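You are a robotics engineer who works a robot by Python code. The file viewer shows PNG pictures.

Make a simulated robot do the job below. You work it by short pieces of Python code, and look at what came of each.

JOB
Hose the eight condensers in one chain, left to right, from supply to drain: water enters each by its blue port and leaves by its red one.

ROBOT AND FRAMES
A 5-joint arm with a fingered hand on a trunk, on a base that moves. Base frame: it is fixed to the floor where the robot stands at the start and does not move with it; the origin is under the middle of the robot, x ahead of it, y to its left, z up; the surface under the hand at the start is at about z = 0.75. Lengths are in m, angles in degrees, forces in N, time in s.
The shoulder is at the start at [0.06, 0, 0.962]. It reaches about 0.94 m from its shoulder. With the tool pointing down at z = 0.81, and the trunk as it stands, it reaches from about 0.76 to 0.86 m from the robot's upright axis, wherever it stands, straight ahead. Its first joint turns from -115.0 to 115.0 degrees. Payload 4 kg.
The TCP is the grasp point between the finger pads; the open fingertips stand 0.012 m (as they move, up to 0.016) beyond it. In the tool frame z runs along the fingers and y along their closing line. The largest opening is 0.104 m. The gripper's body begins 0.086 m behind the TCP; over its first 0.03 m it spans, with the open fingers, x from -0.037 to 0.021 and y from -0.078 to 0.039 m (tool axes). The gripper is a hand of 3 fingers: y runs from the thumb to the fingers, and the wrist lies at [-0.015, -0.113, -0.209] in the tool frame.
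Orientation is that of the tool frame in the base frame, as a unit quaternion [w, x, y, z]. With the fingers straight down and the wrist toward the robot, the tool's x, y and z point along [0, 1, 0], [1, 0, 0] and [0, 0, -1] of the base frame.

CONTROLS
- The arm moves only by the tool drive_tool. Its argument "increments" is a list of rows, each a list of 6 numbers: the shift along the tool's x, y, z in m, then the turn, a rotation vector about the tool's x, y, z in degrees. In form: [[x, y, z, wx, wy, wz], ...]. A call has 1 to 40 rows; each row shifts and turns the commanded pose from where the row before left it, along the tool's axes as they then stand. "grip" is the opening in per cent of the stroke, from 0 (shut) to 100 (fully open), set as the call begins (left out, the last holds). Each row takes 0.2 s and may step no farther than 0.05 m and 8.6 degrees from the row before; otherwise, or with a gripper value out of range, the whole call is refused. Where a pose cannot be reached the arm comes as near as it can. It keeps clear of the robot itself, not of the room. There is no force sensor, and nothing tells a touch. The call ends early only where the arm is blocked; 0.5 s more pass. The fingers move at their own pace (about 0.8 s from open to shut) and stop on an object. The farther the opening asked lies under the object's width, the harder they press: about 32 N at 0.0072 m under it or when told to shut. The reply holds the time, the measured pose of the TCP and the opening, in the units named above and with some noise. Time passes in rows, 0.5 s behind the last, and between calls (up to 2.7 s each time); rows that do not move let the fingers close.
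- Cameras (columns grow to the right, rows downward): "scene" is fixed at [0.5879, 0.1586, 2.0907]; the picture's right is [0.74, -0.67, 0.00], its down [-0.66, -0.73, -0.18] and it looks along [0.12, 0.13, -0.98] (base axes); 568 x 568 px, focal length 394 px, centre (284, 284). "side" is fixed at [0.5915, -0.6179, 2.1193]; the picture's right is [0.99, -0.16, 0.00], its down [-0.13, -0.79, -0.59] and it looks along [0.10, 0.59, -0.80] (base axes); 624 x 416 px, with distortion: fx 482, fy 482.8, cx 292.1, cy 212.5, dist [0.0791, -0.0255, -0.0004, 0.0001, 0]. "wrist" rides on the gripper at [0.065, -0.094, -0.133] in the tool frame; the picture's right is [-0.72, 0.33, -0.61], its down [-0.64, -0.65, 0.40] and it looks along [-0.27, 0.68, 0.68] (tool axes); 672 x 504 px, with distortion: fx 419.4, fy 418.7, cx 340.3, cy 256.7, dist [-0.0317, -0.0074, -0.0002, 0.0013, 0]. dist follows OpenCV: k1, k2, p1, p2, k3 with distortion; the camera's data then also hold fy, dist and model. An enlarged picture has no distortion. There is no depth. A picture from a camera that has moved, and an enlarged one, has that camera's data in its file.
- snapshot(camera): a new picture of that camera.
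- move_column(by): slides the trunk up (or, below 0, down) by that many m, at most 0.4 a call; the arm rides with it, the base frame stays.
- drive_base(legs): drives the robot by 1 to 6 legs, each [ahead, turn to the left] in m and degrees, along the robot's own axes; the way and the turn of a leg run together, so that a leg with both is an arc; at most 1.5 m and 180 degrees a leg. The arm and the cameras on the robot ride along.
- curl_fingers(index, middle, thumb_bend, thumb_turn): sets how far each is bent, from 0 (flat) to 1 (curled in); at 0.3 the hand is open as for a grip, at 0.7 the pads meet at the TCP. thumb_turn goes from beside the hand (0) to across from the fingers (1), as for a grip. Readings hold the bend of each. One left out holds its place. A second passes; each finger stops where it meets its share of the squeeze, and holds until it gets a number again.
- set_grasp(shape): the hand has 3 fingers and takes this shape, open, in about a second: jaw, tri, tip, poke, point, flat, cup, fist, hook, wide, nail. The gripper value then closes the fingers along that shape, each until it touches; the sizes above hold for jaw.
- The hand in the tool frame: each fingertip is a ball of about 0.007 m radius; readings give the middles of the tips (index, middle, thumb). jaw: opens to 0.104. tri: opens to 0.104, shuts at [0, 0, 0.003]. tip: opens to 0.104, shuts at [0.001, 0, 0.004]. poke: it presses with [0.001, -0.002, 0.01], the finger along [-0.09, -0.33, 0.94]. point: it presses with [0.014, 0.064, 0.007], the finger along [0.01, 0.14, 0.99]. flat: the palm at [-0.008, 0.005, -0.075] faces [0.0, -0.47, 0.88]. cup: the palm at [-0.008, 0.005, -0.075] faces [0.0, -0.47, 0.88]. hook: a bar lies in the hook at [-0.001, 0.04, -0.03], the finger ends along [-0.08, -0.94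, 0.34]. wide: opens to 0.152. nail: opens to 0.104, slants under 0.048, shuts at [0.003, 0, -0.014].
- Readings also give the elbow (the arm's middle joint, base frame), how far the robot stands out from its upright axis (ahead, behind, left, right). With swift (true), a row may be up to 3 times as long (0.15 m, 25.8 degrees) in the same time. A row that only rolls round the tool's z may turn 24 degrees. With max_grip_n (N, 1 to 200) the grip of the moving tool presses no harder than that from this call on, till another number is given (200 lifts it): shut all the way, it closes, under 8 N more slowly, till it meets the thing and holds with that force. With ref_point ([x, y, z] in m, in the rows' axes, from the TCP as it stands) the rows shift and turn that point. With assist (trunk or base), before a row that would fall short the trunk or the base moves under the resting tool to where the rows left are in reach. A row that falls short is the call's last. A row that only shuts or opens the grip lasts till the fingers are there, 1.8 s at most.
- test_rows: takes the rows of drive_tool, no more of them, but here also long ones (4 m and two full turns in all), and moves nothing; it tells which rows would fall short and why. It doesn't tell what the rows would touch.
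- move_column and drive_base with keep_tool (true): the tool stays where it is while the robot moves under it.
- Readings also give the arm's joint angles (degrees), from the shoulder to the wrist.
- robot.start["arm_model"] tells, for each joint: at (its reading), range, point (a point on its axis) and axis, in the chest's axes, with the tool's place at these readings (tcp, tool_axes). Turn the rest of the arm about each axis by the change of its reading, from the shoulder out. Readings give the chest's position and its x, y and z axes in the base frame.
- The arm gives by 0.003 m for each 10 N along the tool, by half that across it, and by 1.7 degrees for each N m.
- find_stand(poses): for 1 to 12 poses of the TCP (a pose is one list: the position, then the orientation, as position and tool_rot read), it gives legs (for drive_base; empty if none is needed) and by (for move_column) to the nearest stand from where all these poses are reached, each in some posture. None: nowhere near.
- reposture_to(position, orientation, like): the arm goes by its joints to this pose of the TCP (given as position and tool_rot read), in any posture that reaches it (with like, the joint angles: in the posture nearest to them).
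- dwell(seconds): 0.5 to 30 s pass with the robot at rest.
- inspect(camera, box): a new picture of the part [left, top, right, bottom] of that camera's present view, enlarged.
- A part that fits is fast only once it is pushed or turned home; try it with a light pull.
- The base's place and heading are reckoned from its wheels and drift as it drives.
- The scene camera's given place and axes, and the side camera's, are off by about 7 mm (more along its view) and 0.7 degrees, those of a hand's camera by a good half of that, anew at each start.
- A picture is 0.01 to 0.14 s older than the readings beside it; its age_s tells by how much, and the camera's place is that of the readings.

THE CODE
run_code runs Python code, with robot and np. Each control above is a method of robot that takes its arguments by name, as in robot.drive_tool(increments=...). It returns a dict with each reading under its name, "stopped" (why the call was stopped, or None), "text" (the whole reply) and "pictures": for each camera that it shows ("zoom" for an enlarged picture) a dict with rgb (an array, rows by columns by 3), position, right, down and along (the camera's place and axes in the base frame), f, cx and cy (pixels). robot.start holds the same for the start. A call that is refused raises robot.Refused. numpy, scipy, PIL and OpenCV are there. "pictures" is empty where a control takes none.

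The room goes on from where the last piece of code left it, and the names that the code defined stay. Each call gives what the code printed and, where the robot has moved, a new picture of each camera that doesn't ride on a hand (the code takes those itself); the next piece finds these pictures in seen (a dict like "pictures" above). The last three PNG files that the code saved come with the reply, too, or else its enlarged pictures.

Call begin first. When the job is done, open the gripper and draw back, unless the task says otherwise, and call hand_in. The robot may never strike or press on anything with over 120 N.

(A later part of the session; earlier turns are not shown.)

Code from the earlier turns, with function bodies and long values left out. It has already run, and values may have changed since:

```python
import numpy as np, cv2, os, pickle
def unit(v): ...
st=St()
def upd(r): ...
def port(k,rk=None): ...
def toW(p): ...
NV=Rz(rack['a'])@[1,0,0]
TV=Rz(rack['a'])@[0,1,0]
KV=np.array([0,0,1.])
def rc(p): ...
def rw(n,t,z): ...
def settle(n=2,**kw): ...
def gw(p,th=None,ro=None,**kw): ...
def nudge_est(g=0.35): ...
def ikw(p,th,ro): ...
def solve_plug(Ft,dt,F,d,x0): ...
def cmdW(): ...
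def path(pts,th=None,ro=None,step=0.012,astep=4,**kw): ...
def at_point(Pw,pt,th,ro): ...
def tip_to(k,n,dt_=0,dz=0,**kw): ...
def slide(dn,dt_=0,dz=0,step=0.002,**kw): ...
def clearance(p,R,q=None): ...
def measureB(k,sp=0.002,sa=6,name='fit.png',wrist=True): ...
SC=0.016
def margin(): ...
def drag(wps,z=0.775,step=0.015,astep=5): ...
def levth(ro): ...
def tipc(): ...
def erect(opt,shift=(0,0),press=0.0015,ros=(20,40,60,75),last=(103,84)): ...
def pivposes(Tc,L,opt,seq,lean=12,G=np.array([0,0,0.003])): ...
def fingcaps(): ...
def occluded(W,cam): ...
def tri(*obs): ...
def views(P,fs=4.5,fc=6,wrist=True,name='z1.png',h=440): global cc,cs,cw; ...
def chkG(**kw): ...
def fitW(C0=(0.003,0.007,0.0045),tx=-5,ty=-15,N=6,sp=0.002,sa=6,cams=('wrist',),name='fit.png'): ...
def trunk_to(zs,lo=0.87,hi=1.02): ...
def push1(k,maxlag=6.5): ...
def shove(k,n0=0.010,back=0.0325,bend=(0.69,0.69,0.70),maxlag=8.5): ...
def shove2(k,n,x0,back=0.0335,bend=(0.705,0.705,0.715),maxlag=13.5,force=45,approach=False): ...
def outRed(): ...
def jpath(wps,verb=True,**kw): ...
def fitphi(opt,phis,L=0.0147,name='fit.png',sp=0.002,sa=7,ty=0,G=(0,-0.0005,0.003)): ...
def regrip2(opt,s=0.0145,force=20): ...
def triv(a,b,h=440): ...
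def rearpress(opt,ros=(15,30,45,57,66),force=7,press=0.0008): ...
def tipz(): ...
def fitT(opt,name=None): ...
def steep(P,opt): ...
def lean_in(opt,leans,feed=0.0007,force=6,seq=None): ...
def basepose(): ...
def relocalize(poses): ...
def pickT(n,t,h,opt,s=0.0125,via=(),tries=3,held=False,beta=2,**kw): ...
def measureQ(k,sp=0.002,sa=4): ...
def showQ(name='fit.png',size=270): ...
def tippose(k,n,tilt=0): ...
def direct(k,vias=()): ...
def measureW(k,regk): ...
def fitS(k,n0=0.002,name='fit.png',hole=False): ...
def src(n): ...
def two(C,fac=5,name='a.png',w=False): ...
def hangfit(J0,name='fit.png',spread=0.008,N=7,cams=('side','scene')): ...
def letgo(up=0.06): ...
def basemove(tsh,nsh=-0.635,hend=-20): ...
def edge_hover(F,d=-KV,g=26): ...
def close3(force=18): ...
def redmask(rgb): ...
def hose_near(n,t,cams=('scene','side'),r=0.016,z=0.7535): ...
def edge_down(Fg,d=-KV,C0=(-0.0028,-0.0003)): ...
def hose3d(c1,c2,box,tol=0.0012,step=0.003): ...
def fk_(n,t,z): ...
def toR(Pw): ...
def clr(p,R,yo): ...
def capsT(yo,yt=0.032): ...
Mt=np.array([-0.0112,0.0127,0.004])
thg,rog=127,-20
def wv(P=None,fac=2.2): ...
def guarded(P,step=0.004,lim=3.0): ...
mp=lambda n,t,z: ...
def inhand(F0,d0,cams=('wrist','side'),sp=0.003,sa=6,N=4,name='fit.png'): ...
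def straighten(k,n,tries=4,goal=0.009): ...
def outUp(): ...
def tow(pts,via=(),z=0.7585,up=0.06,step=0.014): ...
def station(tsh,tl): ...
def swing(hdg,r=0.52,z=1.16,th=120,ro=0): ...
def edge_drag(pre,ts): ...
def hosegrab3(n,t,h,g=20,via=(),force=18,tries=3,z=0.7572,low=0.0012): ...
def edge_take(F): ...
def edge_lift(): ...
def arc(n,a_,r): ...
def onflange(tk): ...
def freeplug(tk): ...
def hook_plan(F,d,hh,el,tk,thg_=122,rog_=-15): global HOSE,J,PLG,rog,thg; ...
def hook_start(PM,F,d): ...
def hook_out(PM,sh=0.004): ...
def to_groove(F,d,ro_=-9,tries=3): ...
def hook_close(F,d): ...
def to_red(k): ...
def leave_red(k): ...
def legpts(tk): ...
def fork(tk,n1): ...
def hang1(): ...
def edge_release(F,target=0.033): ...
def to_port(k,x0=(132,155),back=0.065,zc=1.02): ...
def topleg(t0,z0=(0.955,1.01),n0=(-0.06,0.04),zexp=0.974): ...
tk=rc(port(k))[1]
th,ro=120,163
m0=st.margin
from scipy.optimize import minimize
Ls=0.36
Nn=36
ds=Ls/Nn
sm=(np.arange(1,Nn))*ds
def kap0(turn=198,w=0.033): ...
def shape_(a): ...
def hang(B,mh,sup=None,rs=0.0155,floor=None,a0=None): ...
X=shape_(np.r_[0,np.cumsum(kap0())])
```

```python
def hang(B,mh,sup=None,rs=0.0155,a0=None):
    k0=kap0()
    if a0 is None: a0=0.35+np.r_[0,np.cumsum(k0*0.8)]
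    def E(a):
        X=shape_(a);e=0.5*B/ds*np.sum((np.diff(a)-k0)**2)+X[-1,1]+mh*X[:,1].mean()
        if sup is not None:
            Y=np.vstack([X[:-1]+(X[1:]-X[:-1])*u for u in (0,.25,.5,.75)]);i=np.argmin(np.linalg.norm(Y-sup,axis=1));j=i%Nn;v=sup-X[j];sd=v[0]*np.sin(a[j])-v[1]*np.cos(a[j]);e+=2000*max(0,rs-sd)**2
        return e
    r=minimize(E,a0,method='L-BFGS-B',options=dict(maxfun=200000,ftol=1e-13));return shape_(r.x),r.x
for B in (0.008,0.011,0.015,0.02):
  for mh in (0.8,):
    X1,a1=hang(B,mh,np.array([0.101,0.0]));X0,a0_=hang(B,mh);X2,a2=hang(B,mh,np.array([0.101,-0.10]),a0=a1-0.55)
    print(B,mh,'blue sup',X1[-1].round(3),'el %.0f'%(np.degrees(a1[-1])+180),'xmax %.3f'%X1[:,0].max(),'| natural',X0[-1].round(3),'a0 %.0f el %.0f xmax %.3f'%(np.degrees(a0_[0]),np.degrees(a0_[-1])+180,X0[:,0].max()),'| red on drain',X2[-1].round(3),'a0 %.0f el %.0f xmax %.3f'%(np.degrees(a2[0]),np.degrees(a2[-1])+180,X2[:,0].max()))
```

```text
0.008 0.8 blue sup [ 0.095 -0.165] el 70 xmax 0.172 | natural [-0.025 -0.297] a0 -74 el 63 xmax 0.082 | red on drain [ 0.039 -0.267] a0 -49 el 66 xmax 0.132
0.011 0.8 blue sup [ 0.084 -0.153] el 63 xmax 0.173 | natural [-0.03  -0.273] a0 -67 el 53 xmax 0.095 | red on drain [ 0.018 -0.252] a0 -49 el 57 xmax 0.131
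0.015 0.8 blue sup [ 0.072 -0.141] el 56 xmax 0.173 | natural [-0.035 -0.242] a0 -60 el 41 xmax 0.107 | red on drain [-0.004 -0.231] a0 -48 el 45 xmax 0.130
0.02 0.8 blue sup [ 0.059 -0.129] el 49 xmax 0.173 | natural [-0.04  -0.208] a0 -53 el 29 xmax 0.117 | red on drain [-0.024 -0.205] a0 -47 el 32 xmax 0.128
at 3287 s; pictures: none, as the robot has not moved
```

```python
m0=st.margin;st.margin=-0.02
try: ok=guarded(toW(st.cp)+0.022*NV,0.006,3.0)
finally: st.margin=m0
upd(robot.dwell(seconds=0.7));q=topleg(tk-0.092);p,R=cmdW();print([rc(p+R@x) for x in st.tips],clearance(p,R,ikw(p,st.cth,st.cro)[1]))
views(rw(-0.02,tk-0.07,0.90),fs=5,fc=6,wrist=False)
```

```text
cluster 540 [-0.0079 -0.8278  0.9898] [0.0048 0.0008 0.0092]
[array([ 0.0091, -0.7967,  0.9683]), array([ 0.0124, -0.7806,  0.9637]), array([ 0.0066, -0.7668,  1.0502])] (0.0186, 'hand[-8, -30, -14]', 'r8')
at 3291 s; pictures: scene, side, z1.png
```

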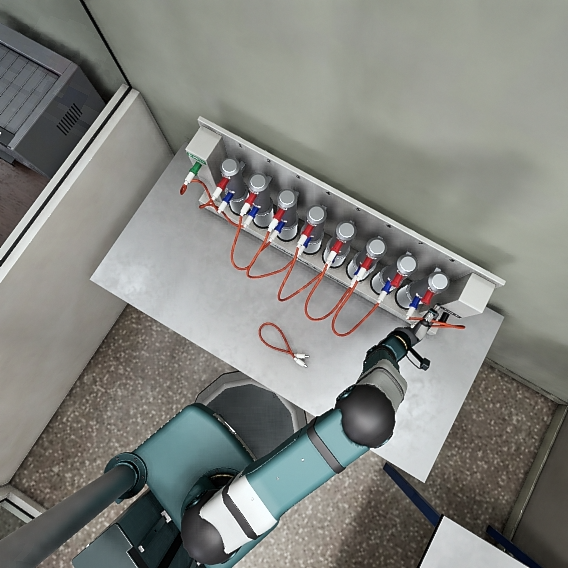

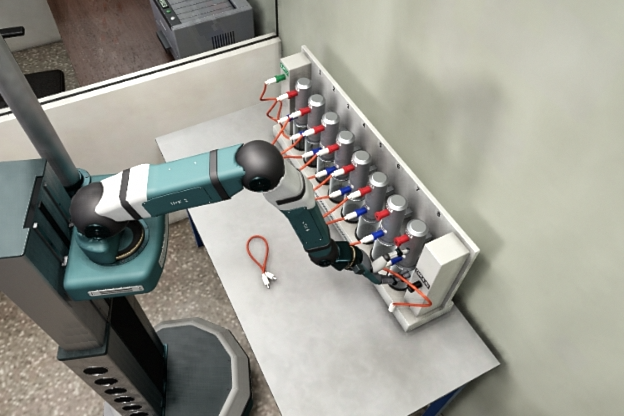

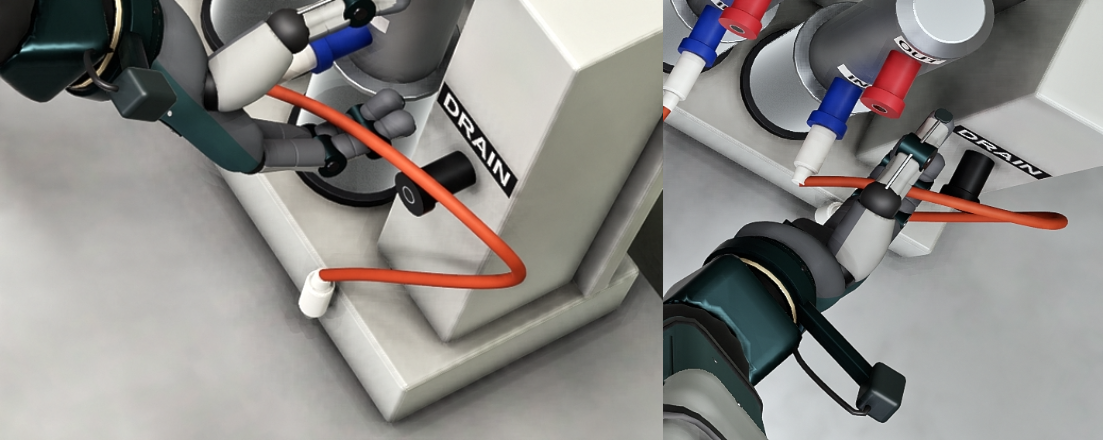

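```python
onflange(tk)
F,d=freeplug(tk);views(rw(-0.03,tk-0.07,0.87),fs=5,fc=6,wrist=False)
```

```text
cluster 568 [-0.0072 -0.8278  0.9879] [0.0056 0.0008 0.0105]
  cluster 494 [ 0.0044 -0.8278  0.9855] [0.0045 0.0008 0.0082]
  cluster 14 [-0.0064 -0.8285  0.991 ] [0.0011 0.0004 0.0017]
  cluster 302 [ 0.0064 -0.8278  0.9659] [0.0025 0.0008 0.0059]
  cluster 1 [-0.007  -0.8278  0.995 ] [0. 0. 0.]
  cluster 10 [-0.0052 -0.8287  0.9909] [0.0007 0.0003 0.0013]
  cluster 304 [ 0.0074 -0.8278  0.9663] [0.0026 0.0008 0.0059]
  cluster 11 [-0.0051 -0.8287  0.9906] [0.0008 0.0003 0.0015]
  cluster 300 [ 0.0074 -0.8278  0.9662] [0.0025 0.0008 0.0058]
score 161 F [-0.0074 -0.7968  0.7642] J [-0.0074 -0.7974  0.8017] (np.float64(91.4), np.float64(-89.1))
0.012 heading -65 el 53
0.022 heading -67 el 56
0.035 heading -34 el 21
at 3303 s; pictures: scene, side, fit.png, z1.png
```

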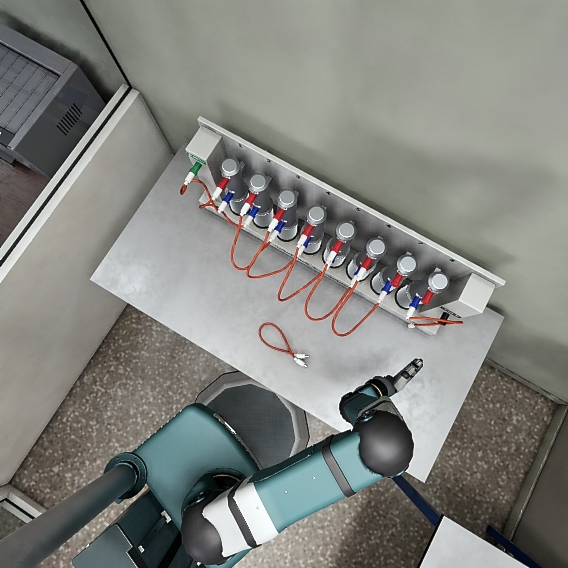

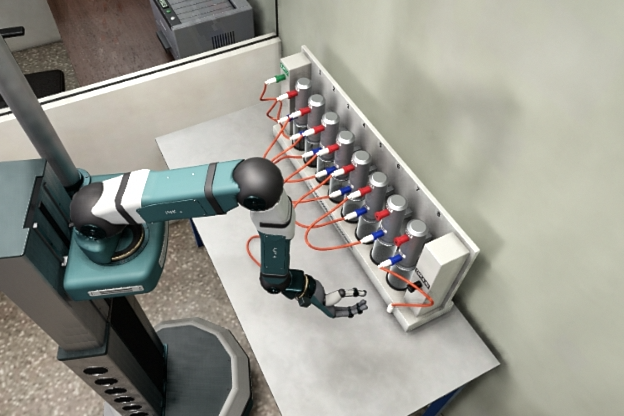

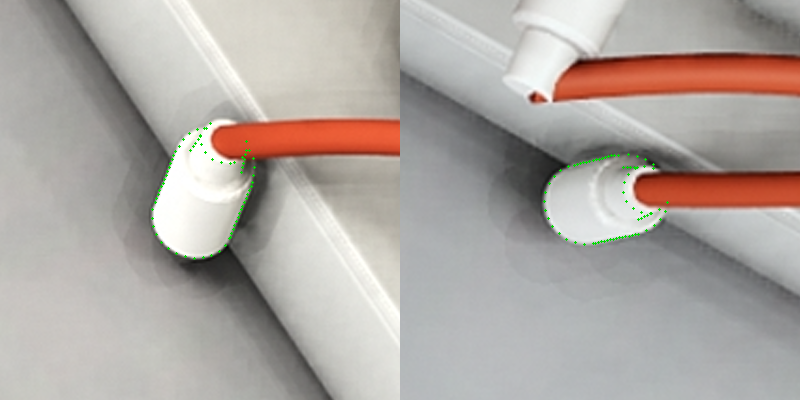

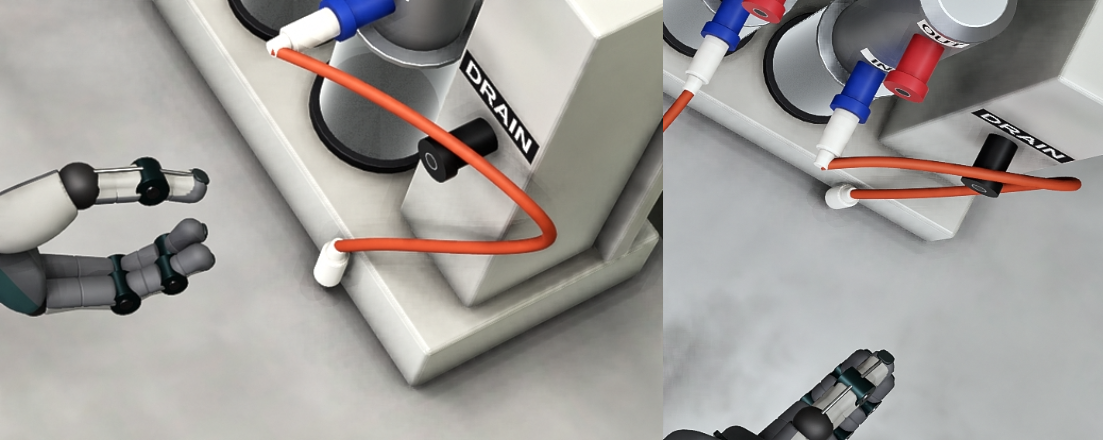

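```python
PM_=hook_plan(F,d,-67,54,tk)
hook_start(PM_,F,d)
ok=guarded(PM_[1],0.012,3.5) and guarded(PM_[2]-0.005*TV,0.008,3.5) and guarded(PM_[3]-0.011*TV,0.006,3.5);print(ok)
upd(robot.dwell(seconds=1.0));p,R=cmdW();print([rc(p+R@x) for x in st.tips])
M=p+R@st.tips[1];J1=M-0.017*NV+0.010*TV;J1[2]=0.803;F,d=inhand(J1-0.0375*KV,-KV,sp=0.005,sa=6,N=8);print('J',rc(F-0.0375*d))
```

```text
[-0.0507 -0.7724  0.8295] [25.2 30.  46.7] (0.0242, 'hand[2, 36, -90]', 'b8') [ 83.  87. -48.] True
[ 0.0064 -0.7858  0.8215] [ 9.4 13.  16.9] (0.012, 'hand[-2, -2, -122]', 'b8') [ 88.  72. -38.] True
[ 0.01   -0.7987  0.8175] [ 6.5  5.3 13.5] (0.015, 'hand[12, 38, -68]', 'condenser') [ 89.  69. -37.] True
[-0.021  -0.8119  0.8175] [16.3  2.9  5.3] (0.0338, 'hand[2, 6, -116]', 'b8') [ 87.  75. -41.] True
[-0.0235 -0.8109  0.8007] [10.8 -0.5 -1.2] (0.0428, 'hand[2, 42, -68]', 'drainbox') [ 90.  73. -41.] True
   curl {'index': 0.66, 'middle': 0.66, 'thumb_bend': 0.52} [0.66, 0.66, 0.56, 1.0] [[6.3, 11.9, 4.0], [-11.2, 12.1, 3.8], [-0.7, -30.5, 2.7]] gap 0.029 None
81.83877367151366 [-1.1709  1.2295  0.8318] (np.float64(51.4), np.float64(-89.3))
True
[array([-0.0168, -0.8066,  0.8134]), array([-0.0225, -0.8234,  0.8174]), array([-0.0581, -0.8037,  0.8019])]
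score 154 F [-0.0402 -0.8143  0.7651] [ 42.6 -89.8] C [ -0.8 -18.8  29.7] J [ -5.6 -11.6  10. ] tilt [ 12.8 -19.5]
J [-0.0403 -0.8144  0.8026]
at 3324 s; pictures: scene, side, fit2.png, fit.png
```

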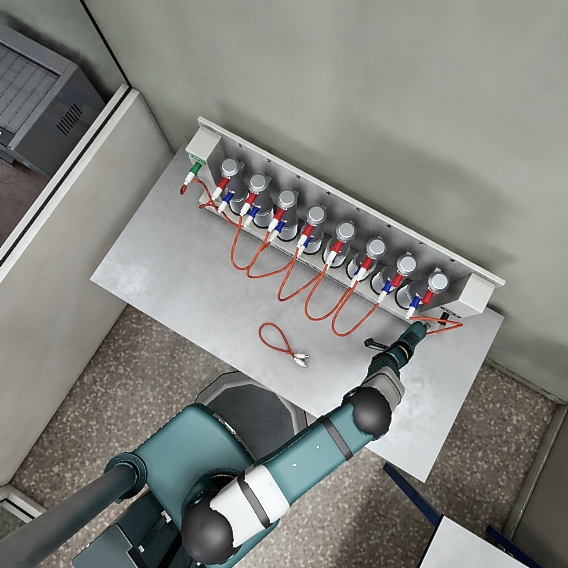

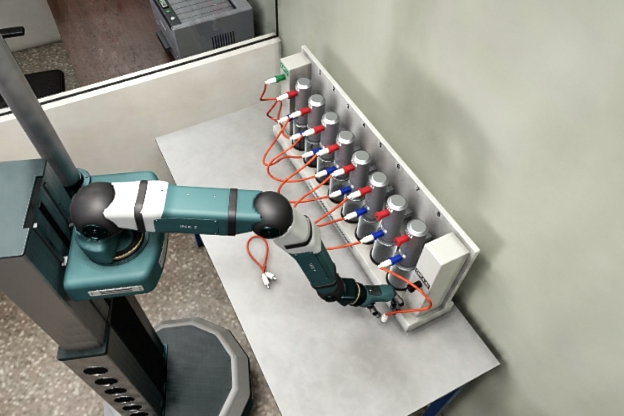

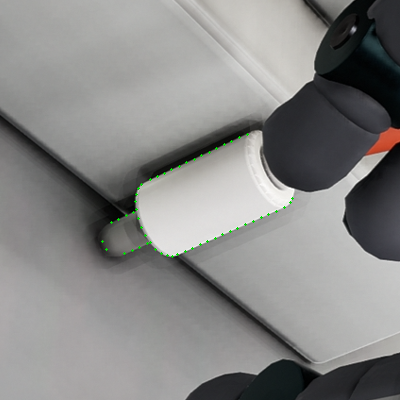

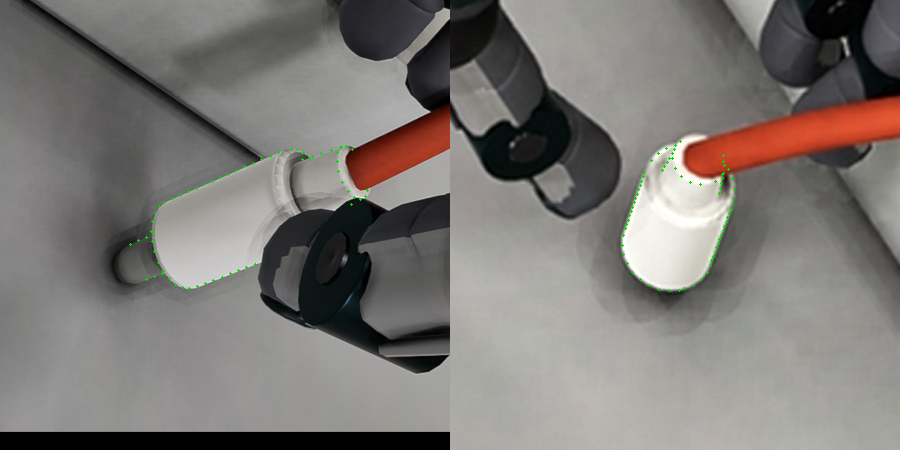

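```python
ok=guarded(toW(st.cp)-0.005*NV-0.002*TV-0.016*KV,0.004,3.5);upd(robot.dwell(seconds=0.6))
F,d=inhand(F,d,sp=0.003,sa=6,N=5);Jt=st.Ft-0.0375*st.dt
if ok and st.sw>100 and abs(Jt[0]+0.0035)<0.006:
    F,d=to_groove(F,d);Jt=st.Ft-0.0375*st.dt
    if abs(Jt[0]+0.0035)<0.003: F,d=hook_close(F,d)
```

```text
score 178 F [-0.0357 -0.8112  0.7647] [ 27.5 -89.9] C [ 3.3 -6.  16.4] J [-1.4  1.2 -3.3] tilt [ 12.8 -19.5]
score 160 F [-0.0386 -0.8144  0.7655] [ 24.2 -89.7] C [-3.2 -7.6 17.2] J [-6.1 -0.2 -2.8] tilt [  7.8 -20.3]
score 150 F [-0.0417 -0.8191  0.7666] [ 64.3 -89.9] C [-4.7 -8.5 17.3] J [-7.6 -1.  -2.7] tilt [  7.8 -20.5]
score 149 F [-0.0455 -0.8256  0.7688] [ 65.9 -89.8] C [-6.8 -9.1 16.5] J [-9.7 -1.5 -3.4] tilt [  7.8 -20.5]
at 3331 s; pictures: scene, side, fit.png
```

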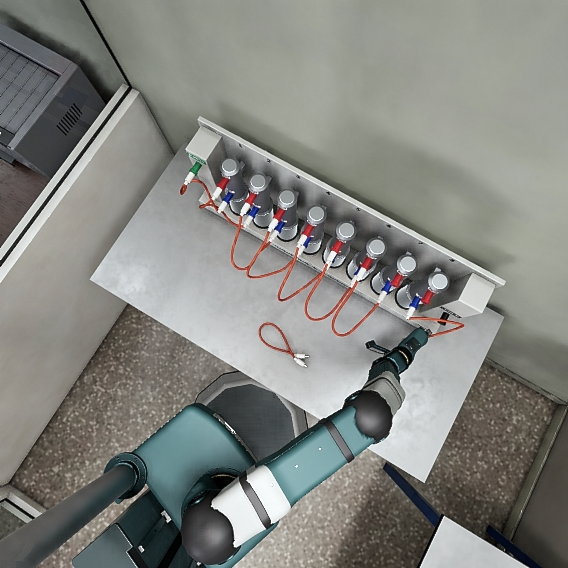

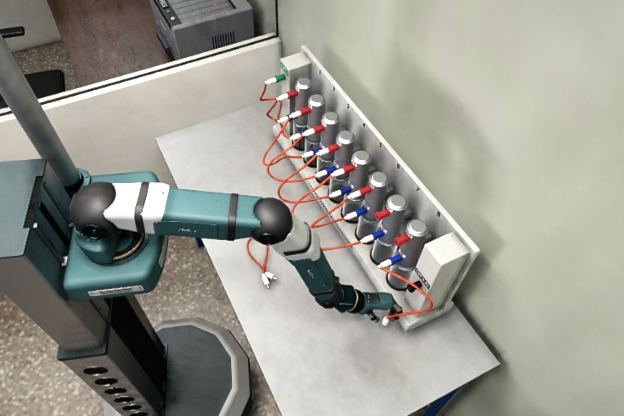

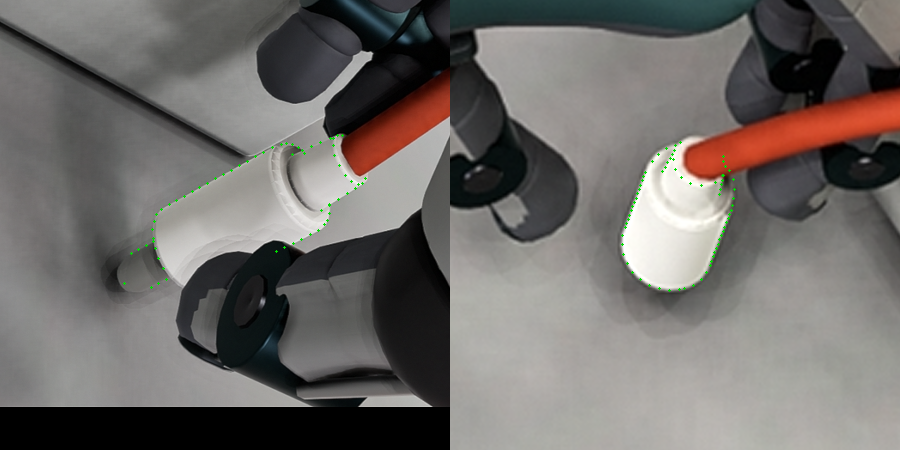

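```python
slide(0.008,0.002,0,step=0.003);upd(robot.dwell(seconds=0.8))
F,d=inhand(F+0.007*NV+0.009*TV,d,sp=0.003,sa=6,N=5);p,R=cmdW();print([rc(p+R@x) for x in st.tips],'J',rc(F-0.0375*d))
```

```text
score 148 F [-0.0356 -0.8221  0.768 ] [ 42.1 -90. ] C [-4.5 -8.2 17.2] J [-7.4 -0.7 -2.7] tilt [  7.7 -20.5]
[array([-0.0176, -0.815 ,  0.8019]), array([-0.0246, -0.8316,  0.8043]), array([-0.0581, -0.8082,  0.7892])] J [-0.0356 -0.8221  0.8055]
at 3333 s; pictures: scene, side, fit.png
```

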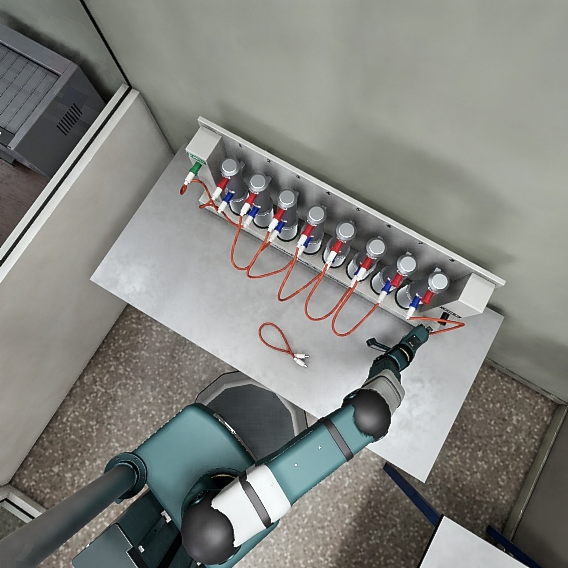

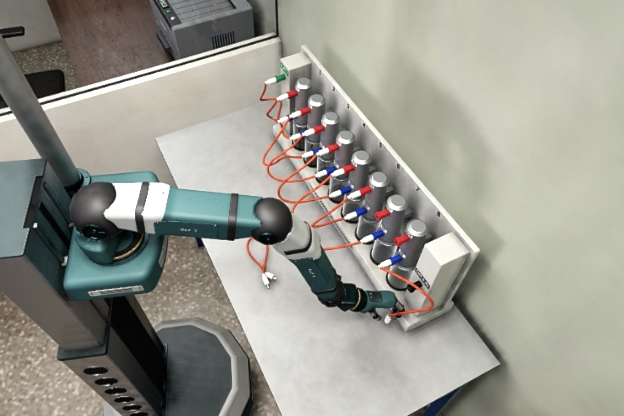

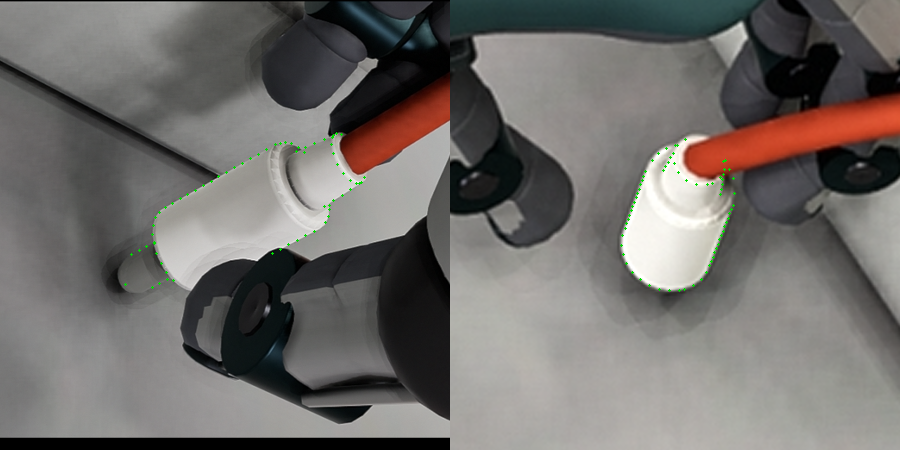

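```python
F,d=hook_close(F,d)
```

```text
score 170 F [-0.0369 -0.8217  0.7644] [ 38.5 -85.4] C [-4.7 -5.4  5.5] J [ -9.    1.3 -14.5] tilt [ 11.7 -18. ]
score 168 F [-0.0397 -0.8232  0.7654] [ 24.1 -80.4] C [-6.1 -2.3  2.1] J [-11.5   2.6 -18.1] tilt [ 14.5 -13.4]
score 166 F [-0.0433 -0.8238  0.7652] [ 26.2 -78.3] C [-5.2 -2.8  2.8] J [-11.3   1.7 -17.3] tilt [ 16.3 -12.2]
Traceback (most recent call last):
  File "code443", line 1, in <module>
    F,d=hook_close(F,d)
        ~~~~~~~~~~^^^^^
  File "code361", line 9, in hook_close
    else: raise ValueError('not in the groove')
          ^^^^^^^^^^^^^^^^^^^^^^^^^^^^^^^^^^^^^
ValueError: not in the groove
at 3339 s; pictures: scene, side, fit2.png
```

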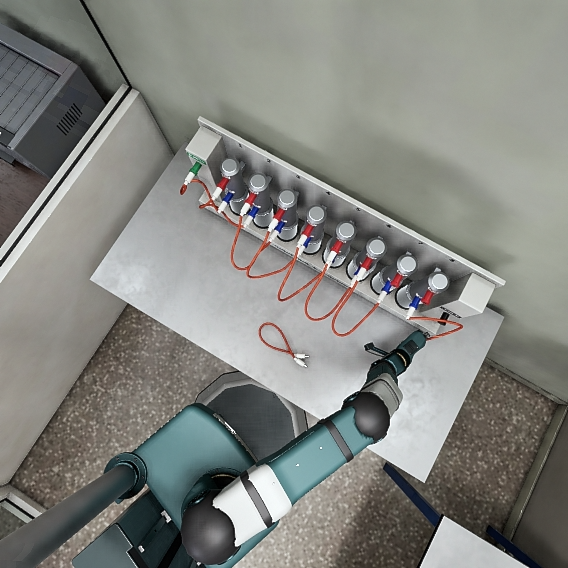

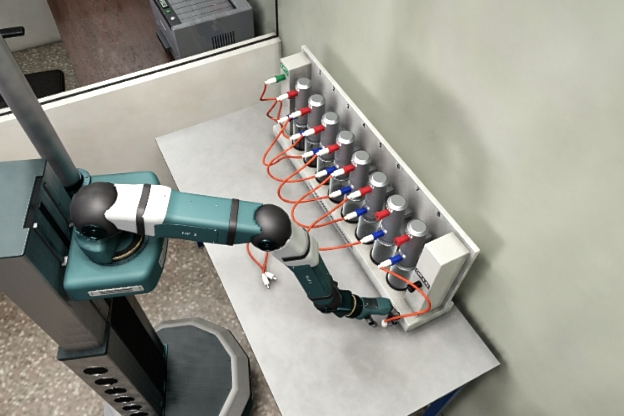

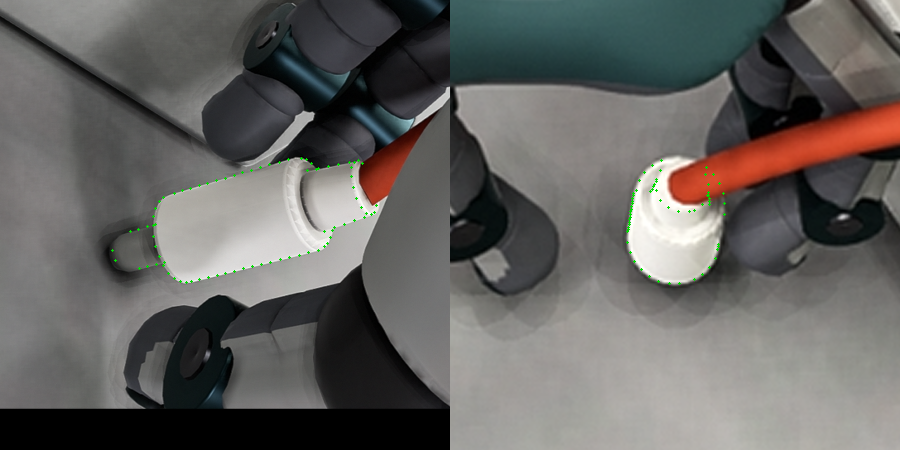

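```python
F,d=inhand(st.F if False else F,d,sp=0.004,sa=8,N=5);p,R=cmdW();print([rc(p+R@x) for x in st.tips],'J',rc(F-0.0375*d))
ni=rc(p+R@st.tips[0])[0];slide(min(0.012,-0.017-ni),-0.001,0,step=0.003);upd(robot.dwell(seconds=0.8))
F,d=inhand(F+0.005*NV,-KV,sp=0.004,sa=8,N=5);p,R=cmdW();print([rc(p+R@x) for x in st.tips],'J',rc(F-0.0375*d))
```

```text
score 12 F [-0.0341 -0.8181  0.7703] [ 44.3 -77. ] C [4.5 9.1 0.4] J [ -2.7  14.5 -19.2] tilt [ 19.6 -14.5]
[array([-0.0325, -0.8207,  0.7832]), array([-0.0398, -0.8372,  0.7856]), array([-0.0729, -0.8132,  0.7705])] J [-0.0401 -0.824   0.8068]
score 156 F [-0.0436 -0.8266  0.7652] [131.7 -83.3] C [-7.5 -6.1  1.5] J [-11.5   3.4 -17.3] tilt [ 10.5 -26.3]
[array([-0.0205, -0.8216,  0.7832]), array([-0.0277, -0.8382,  0.7856]), array([-0.061 , -0.8144,  0.7705])] J [-0.0407 -0.8299  0.8024]
at 3341 s; pictures: scene, side, fit.png
```

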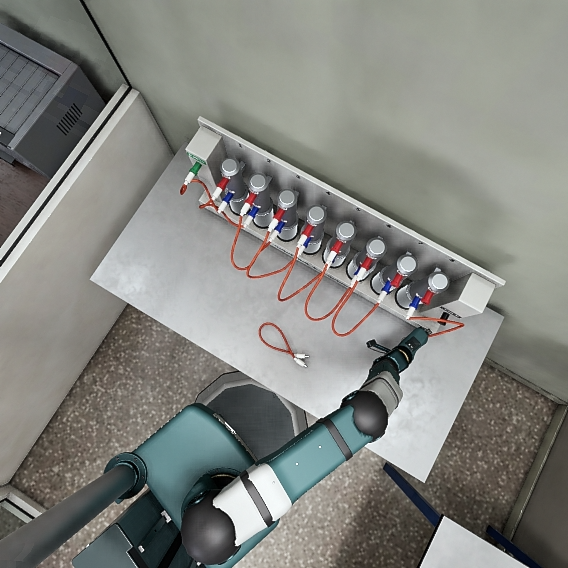

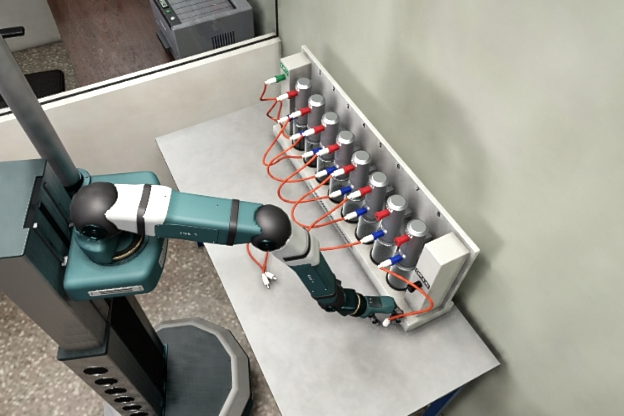

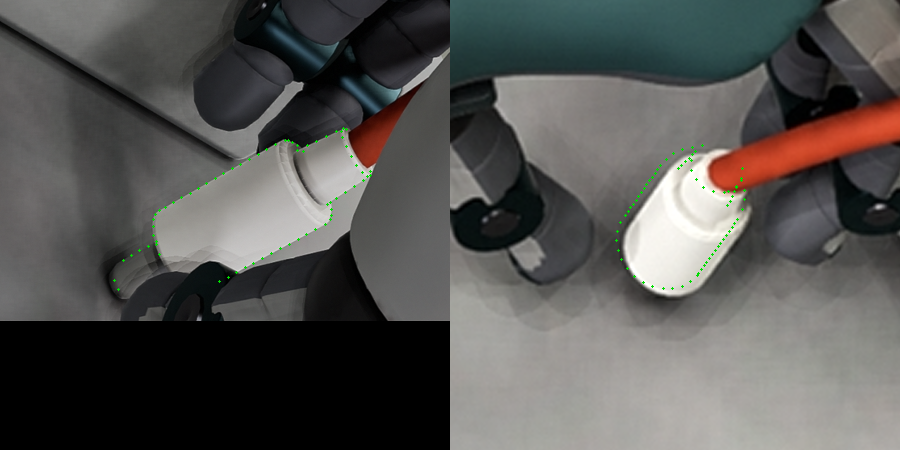

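```python
Pa=at_point(rw(-0.0235,-0.835,0.8175),Mt,thg,-15);path([(Pa,thg,-15)],step=0.005,astep=2)
Pb=at_point(rw(-0.0215,-0.824,0.8175),Mt,thg,-15);path([Pb],step=0.004);upd(robot.dwell(seconds=1.5))
p,R=cmdW();print([rc(p+R@x) for x in st.tips])
M=p+R@st.tips[1];J1=M-0.016*NV+0.008*TV;J1[2]=0.803;F,d=inhand(J1-0.0375*KV,-KV,sp=0.005,sa=6,N=8);print('J',rc(F-0.0375*d));topleg(tk-0.092)
```

```text
[array([-0.017 , -0.8076,  0.8134]), array([-0.0227, -0.8244,  0.8174]), array([-0.0584, -0.8046,  0.8019])]
score 160 F [-0.0365 -0.7997  0.7749] [-11.3 -89.6] C [ 12.8 -15.2  17. ] J [ 8.  -8.2 -2.7] tilt [ 12.7 -19.2]
J [-0.0367 -0.7996  0.8124]
  cluster 82 [-0.0204 -0.8278  1.0075] [0.0016 0.0008 0.0021]
  cluster 312 [ 0.0072 -0.8278  0.9666] [0.0026 0.0008 0.0059]
at 3346 s; pictures: scene, side, fit.png
```

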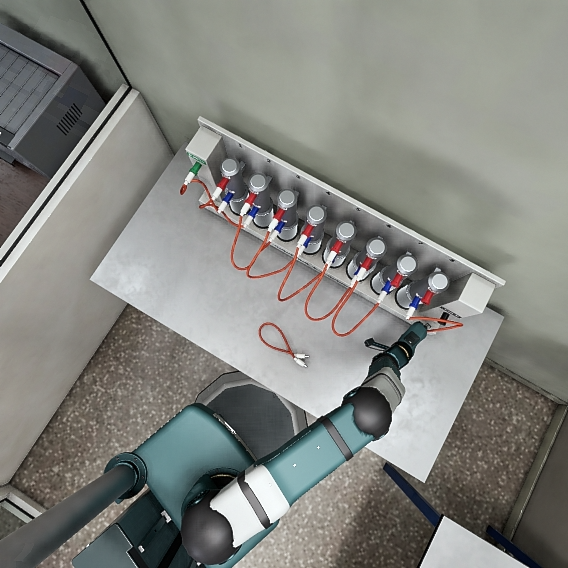

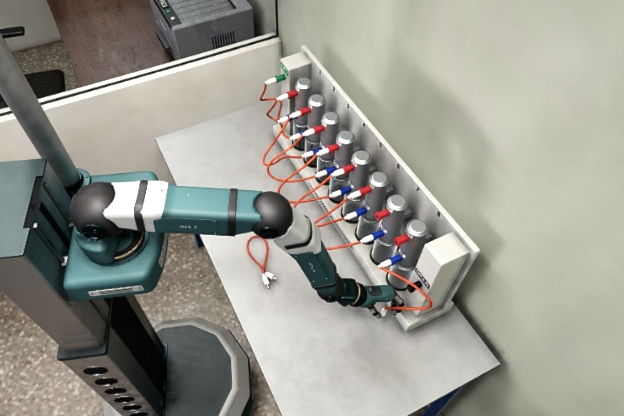

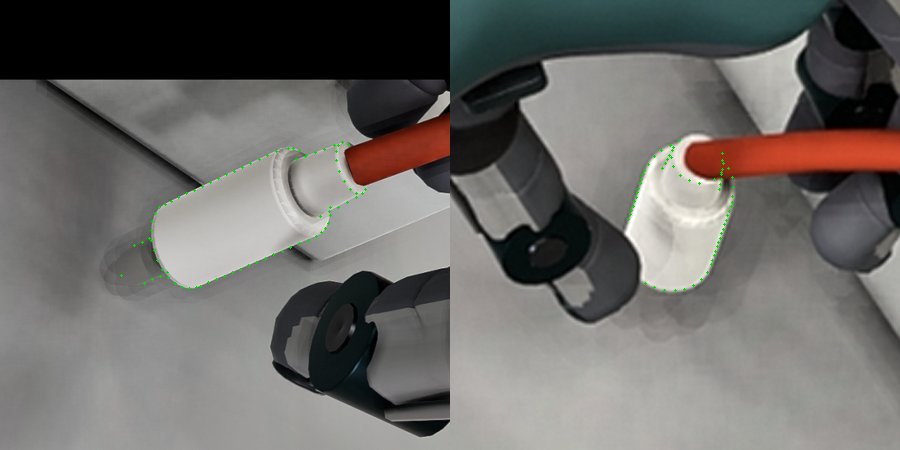

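```python
slide(-0.003,0.006,-0.012,step=0.003);upd(robot.dwell(seconds=0.8))
F,d=inhand(F-0.006*KV,d,sp=0.004,sa=6,N=5);print('J',rc(F-0.0375*d))
Jt=st.Ft-0.0375*st.dt;p,R=cmdW();e=np.array([np.clip(Jt[0]+0.001,-0.001,0.006),0,0]);v=R@e;v[2]=0
gw(p+v-0.006*KV,step=0.003,verb=False);upd(robot.dwell(seconds=0.8))
F,d=inhand(F,d,sp=0.003,sa=6,N=5);print('J',rc(F-0.0375*d));p,R=cmdW();print([rc(p+R@x) for x in st.tips])
```

```text
score 183 F [-0.0348 -0.7997  0.7679] [ -5.7 -89.8] C [ 7.5 -8.  15.5] J [ 2.7 -0.8 -4.2] tilt [ 12.7 -19.4]
J [-0.035  -0.7997  0.8054]
score 179 F [-0.0366 -0.7996  0.7664] [176.8 -83.9] C [ 2.9 -6.8 12.3] J [-1.2  2.5 -6.7] tilt [ 11.2 -25.6]
J [-0.0326 -0.7998  0.8037]
[array([-0.019 , -0.7979,  0.7954]), array([-0.0245, -0.8148,  0.7994]), array([-0.0603, -0.7954,  0.7839])]
at 3350 s; pictures: scene, side, fit.png
```

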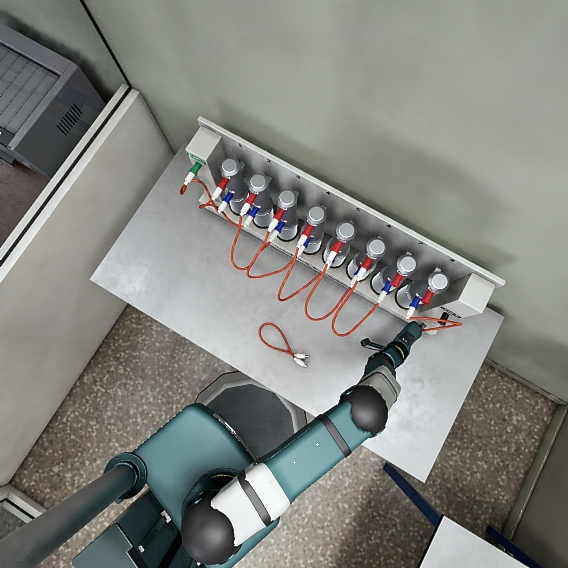

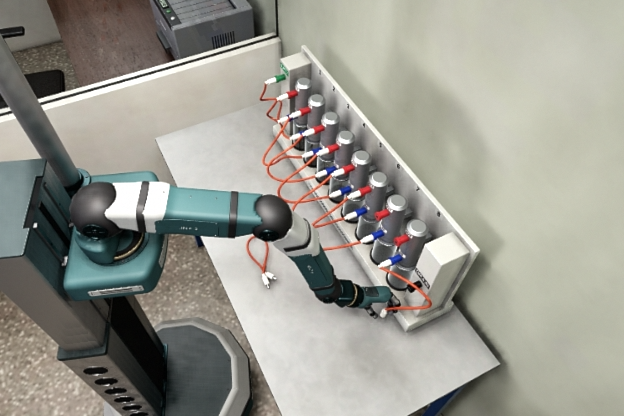

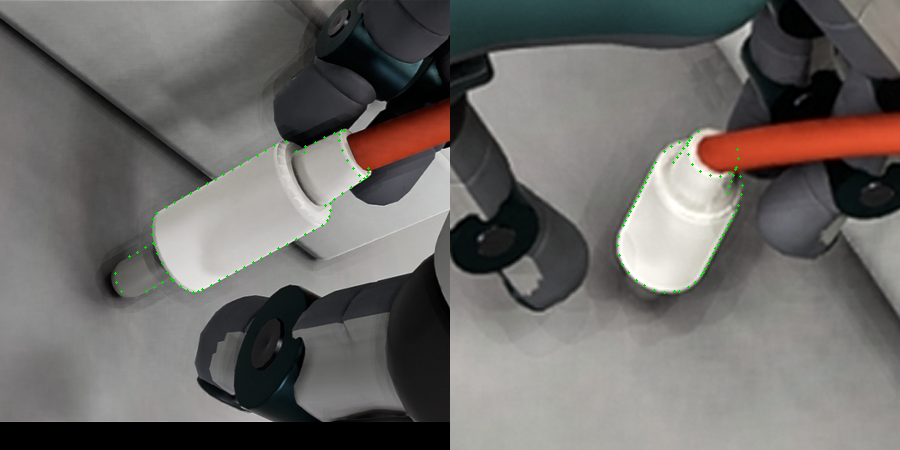

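```python
F,d=hook_close(F,d)
```

```text
score 163 F [-0.038  -0.7985  0.7686] [172.1 -77.3] C [-3.1 -0.9  1. ] J [ -7.   10.6 -16.7] tilt [ 10.5 -32.2]
   curl {'thumb_bend': 0.73} [0.61, 0.63, 0.72, 1.0] [[5.9, 16.7, 4.5], [-10.1, 14.9, 4.8], [2.4, -4.5, 0.8]] gap 0.0075 None
score 46 F [-0.033  -0.7966  0.7708] [133.3 -77.7] C [-2.1  5.2  0.6] J [ -8.9  15.8 -16.8] tilt [ 18.5 -29.5]
inside 4.7 mm, to index 14.5 middle 12.7 thumb 8.6, middle ahead -7.1, pinch behind face 12.8 [-1.3 -2.  -0.2]
at 3354 s; pictures: scene, side, fit2.png, fit.png
```

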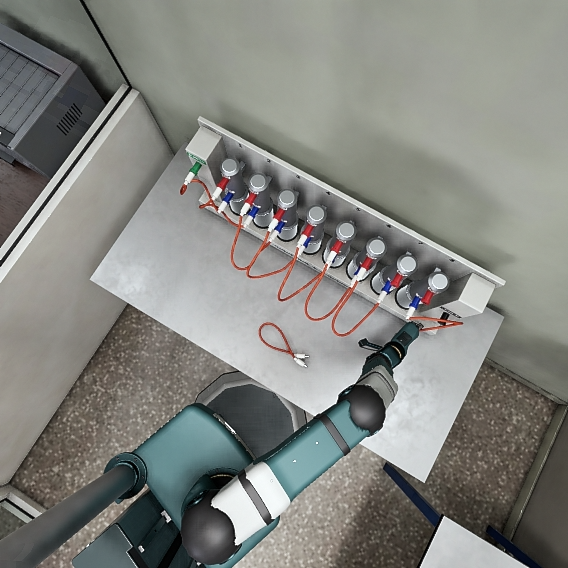

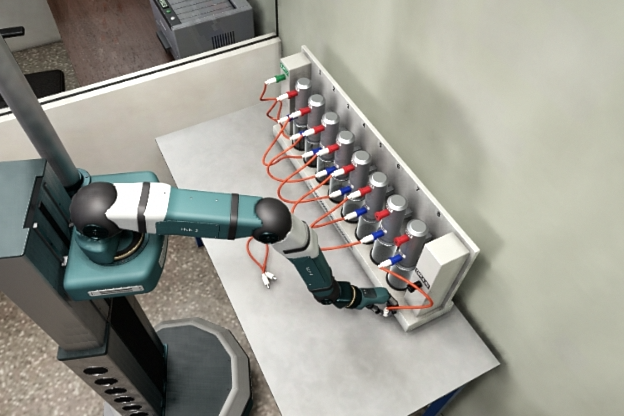

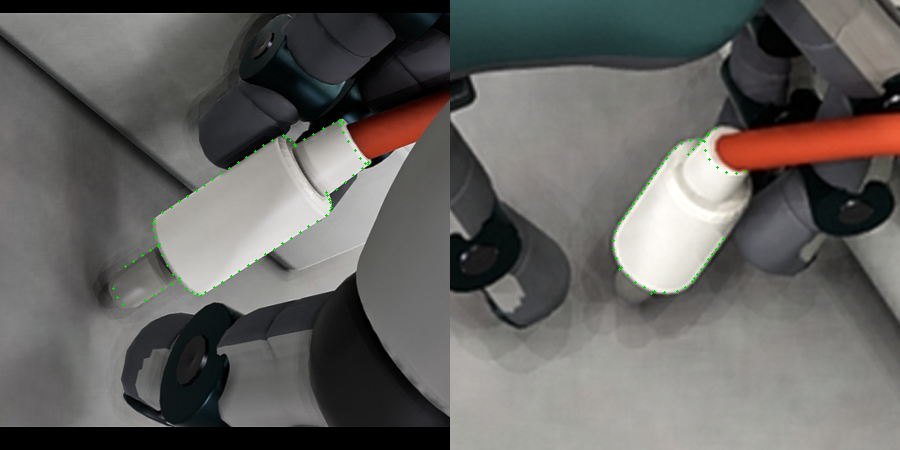

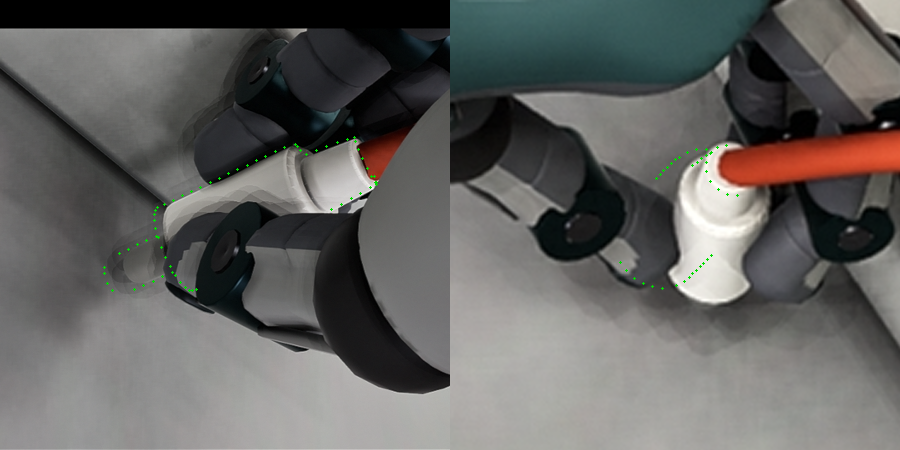

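```python
p,R=cmdW();dt0=unit(np.array([0.17,-0.26,0.95]));F,d=inhand(p+R@(np.array([-0.0024,0.0068,0.002])+SC*dt0),R@dt0,sp=0.002,sa=5,N=8);print(margin())
```

```text
score 70 F [-0.0277 -0.8023  0.7701] [-43.9 -86.7] C [-3.7  7.8  2.3] J [ -7.9  14.  -17.9] tilt [ 11.1 -16.7]
inside 7.7 mm, to index 13.2 middle 9.8 thumb 13.4, middle ahead -3.3, pinch behind face 13.6
at 3354 s; pictures: fit.png
```

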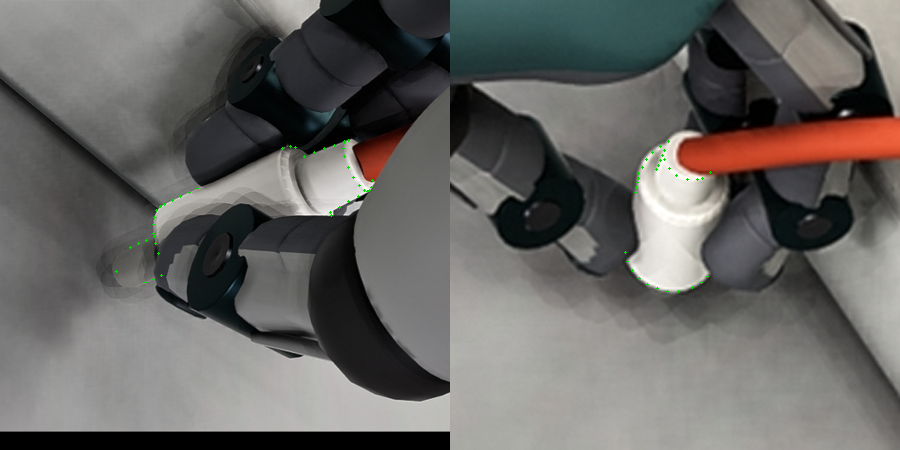

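```python
k='r7';tr=rc(port(k))[1];o=tr+0.276
p_,th_,ro_,q_,ok=solve_plug(st.Ft,st.dt,port(k)-0.085*NV,NV,(135,158));print(round(th_),round(ro_),q_.round(),ok,rc(p_))
p0=toW(st.cp)
path([p0-0.018*NV+0.012*KV,(rw(-0.10,o-0.45,0.83),132,-5),(rw(-0.16,o-0.44,0.92),143,0),(rw(-0.17,o-0.42,1.03),170,0)],step=0.014,astep=4.5)
print((st.tips*1e3).round(1).tolist());two(rw(-0.07,-0.80,0.96),4)
```

```text
144 150 [ -6.  40.   0. 125.   0. -21. 150.] True [-0.1002 -0.6448  1.0594]
[[5.5, 13.6, 6.0], [-11.0, 13.8, 5.0], [-1.5, -7.5, 2.1]]
at 3360 s; pictures: scene, side, a.png
```

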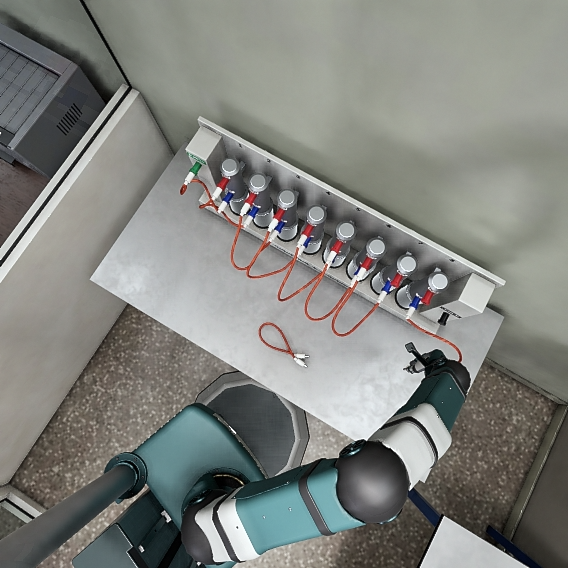

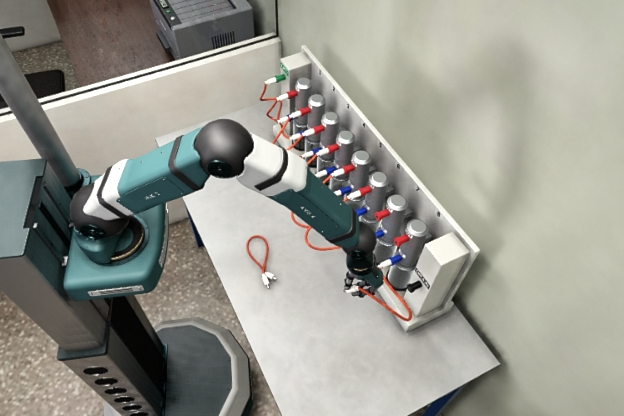

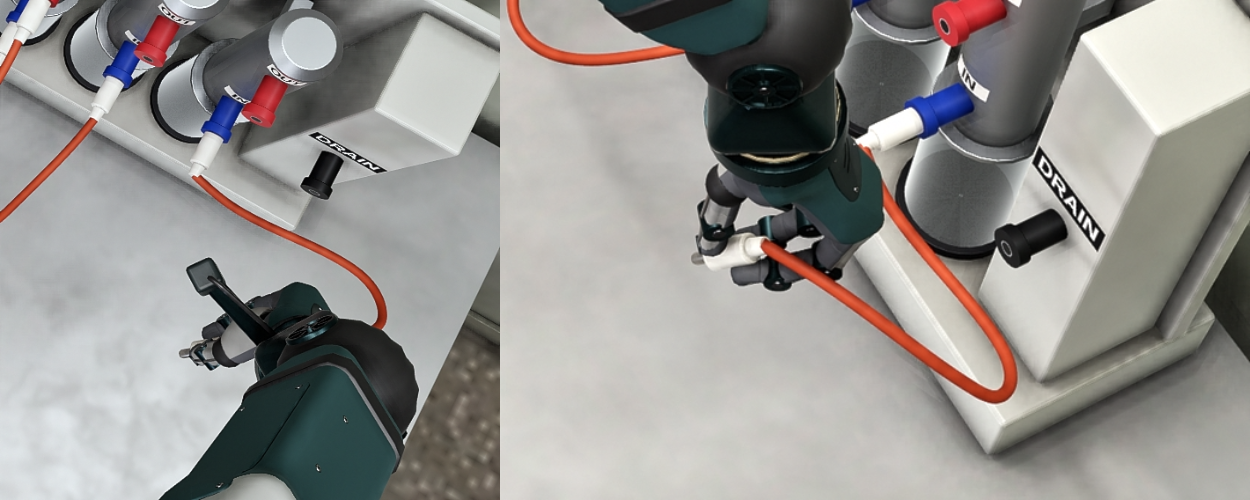

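```python
path([(rw(-0.16,o-0.39,1.06),170,80),(rw(-0.15,o-0.36,1.08),170,ro_),(p_+0.012*KV-0.025*NV-0.03*TV,th_,ro_),p_],step=0.013,astep=6);settle(1);nudge_est(0.4);print((st.tips*1e3).round(1).tolist())
measureB(k,sp=0.002,sa=5,name='fit2.png');print(margin())
if st.sw<45: raise ValueError('poor measure')
tip_to(k,-0.025,step=0.012);print(st.cth,st.cro);measureB(k,sp=0.0015,sa=3,name='fit2.png');print(margin())
if st.sw<45: raise ValueError('poor measure')
n=push1(k,maxlag=4.5);print(n)
if 0.003<n<0.0085: n=straighten(k,n,tries=3)
print(n,(st.tips*1e3).round(1).tolist());two(port(k)-0.04*NV-0.04*KV-0.04*TV,fac=4.5)
```

```text
[[5.7, 15.0, 5.8], [-11.0, 16.4, 5.1], [-0.8, -5.9, 1.7]]
t 3367.5 score 60/98 tip (n,t,z) [-68.3  -1.1  -1.4] rear (t,z) [-0.8  1.8] dir [-0.4 -3.6] | hand C [-1.8  7.1  4.2] beta 73.1 psi -13.2 gap 0.0069
inside 4.7 mm, to index 11.0 middle 12.8 thumb 13.2, middle ahead -3.8, pinch behind face 14.2
140.1402541775313 151.07745540649836
t 3368.7 score 67/113 tip (n,t,z) [-24.4   1.4   1.3] rear (t,z) [ 2.5 -2.2] dir [-1.2  3.9] | hand C [-3.8  6.8  5.2] beta 69.0 psi -16.4 gap 0.0068
inside 6.8 mm, to index 12.5 middle 11.1 thumb 13.5, middle ahead -5.1, pinch behind face 14.5
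t 3369.7 score 63/106 tip (n,t,z) [-3.5 -2.1 -0. ] rear (t,z) [-2.6 -0.5] dir [0.6 0.6] | hand C [-1.6  7.8  5.5] beta 68.6 psi -17.2 gap 0.0068
t 3370.4 score 70/110 tip (n,t,z) [-3.7  0.3  0.2] rear (t,z) [0.2 0.8] dir [ 0.2 -0.7] | hand C [-1.8  7.4  4.7] beta 69.3 psi -16.6 gap 0.0068
t 3372.0 score 63/97 tip (n,t,z) [ 3.4 -0.   1.6] rear (t,z) [-0.8 -0.4] dir [0.9 2.2] | hand C [-1.8  8.   2.7] beta 66.7 psi -19.5 gap 0.0069
   lag [ 0.7 -0.4  0.2] [-0.4 -0.   0.3]
   8.1 [-0.4  0.9 -1.3]   8.7 [-2.4  0.9 -1. ]
  depth r7 score 42 tip (n,t,z) [ 8.6  0.  -0.1] rear (t,z) [-0.8 -1.3] dir [1.  1.4] lag [-2.4  0.9 -1. ] [-0.7 -0.4  0.2]
0.008736546811903697
0.008736546811903697 [[5.7, 15.0, 5.8], [-11.0, 16.5, 6.1], [-2.1, -3.7, 0.1]]
at 3374 s; pictures: scene, side, fit2.png, fit.png, a.png
```

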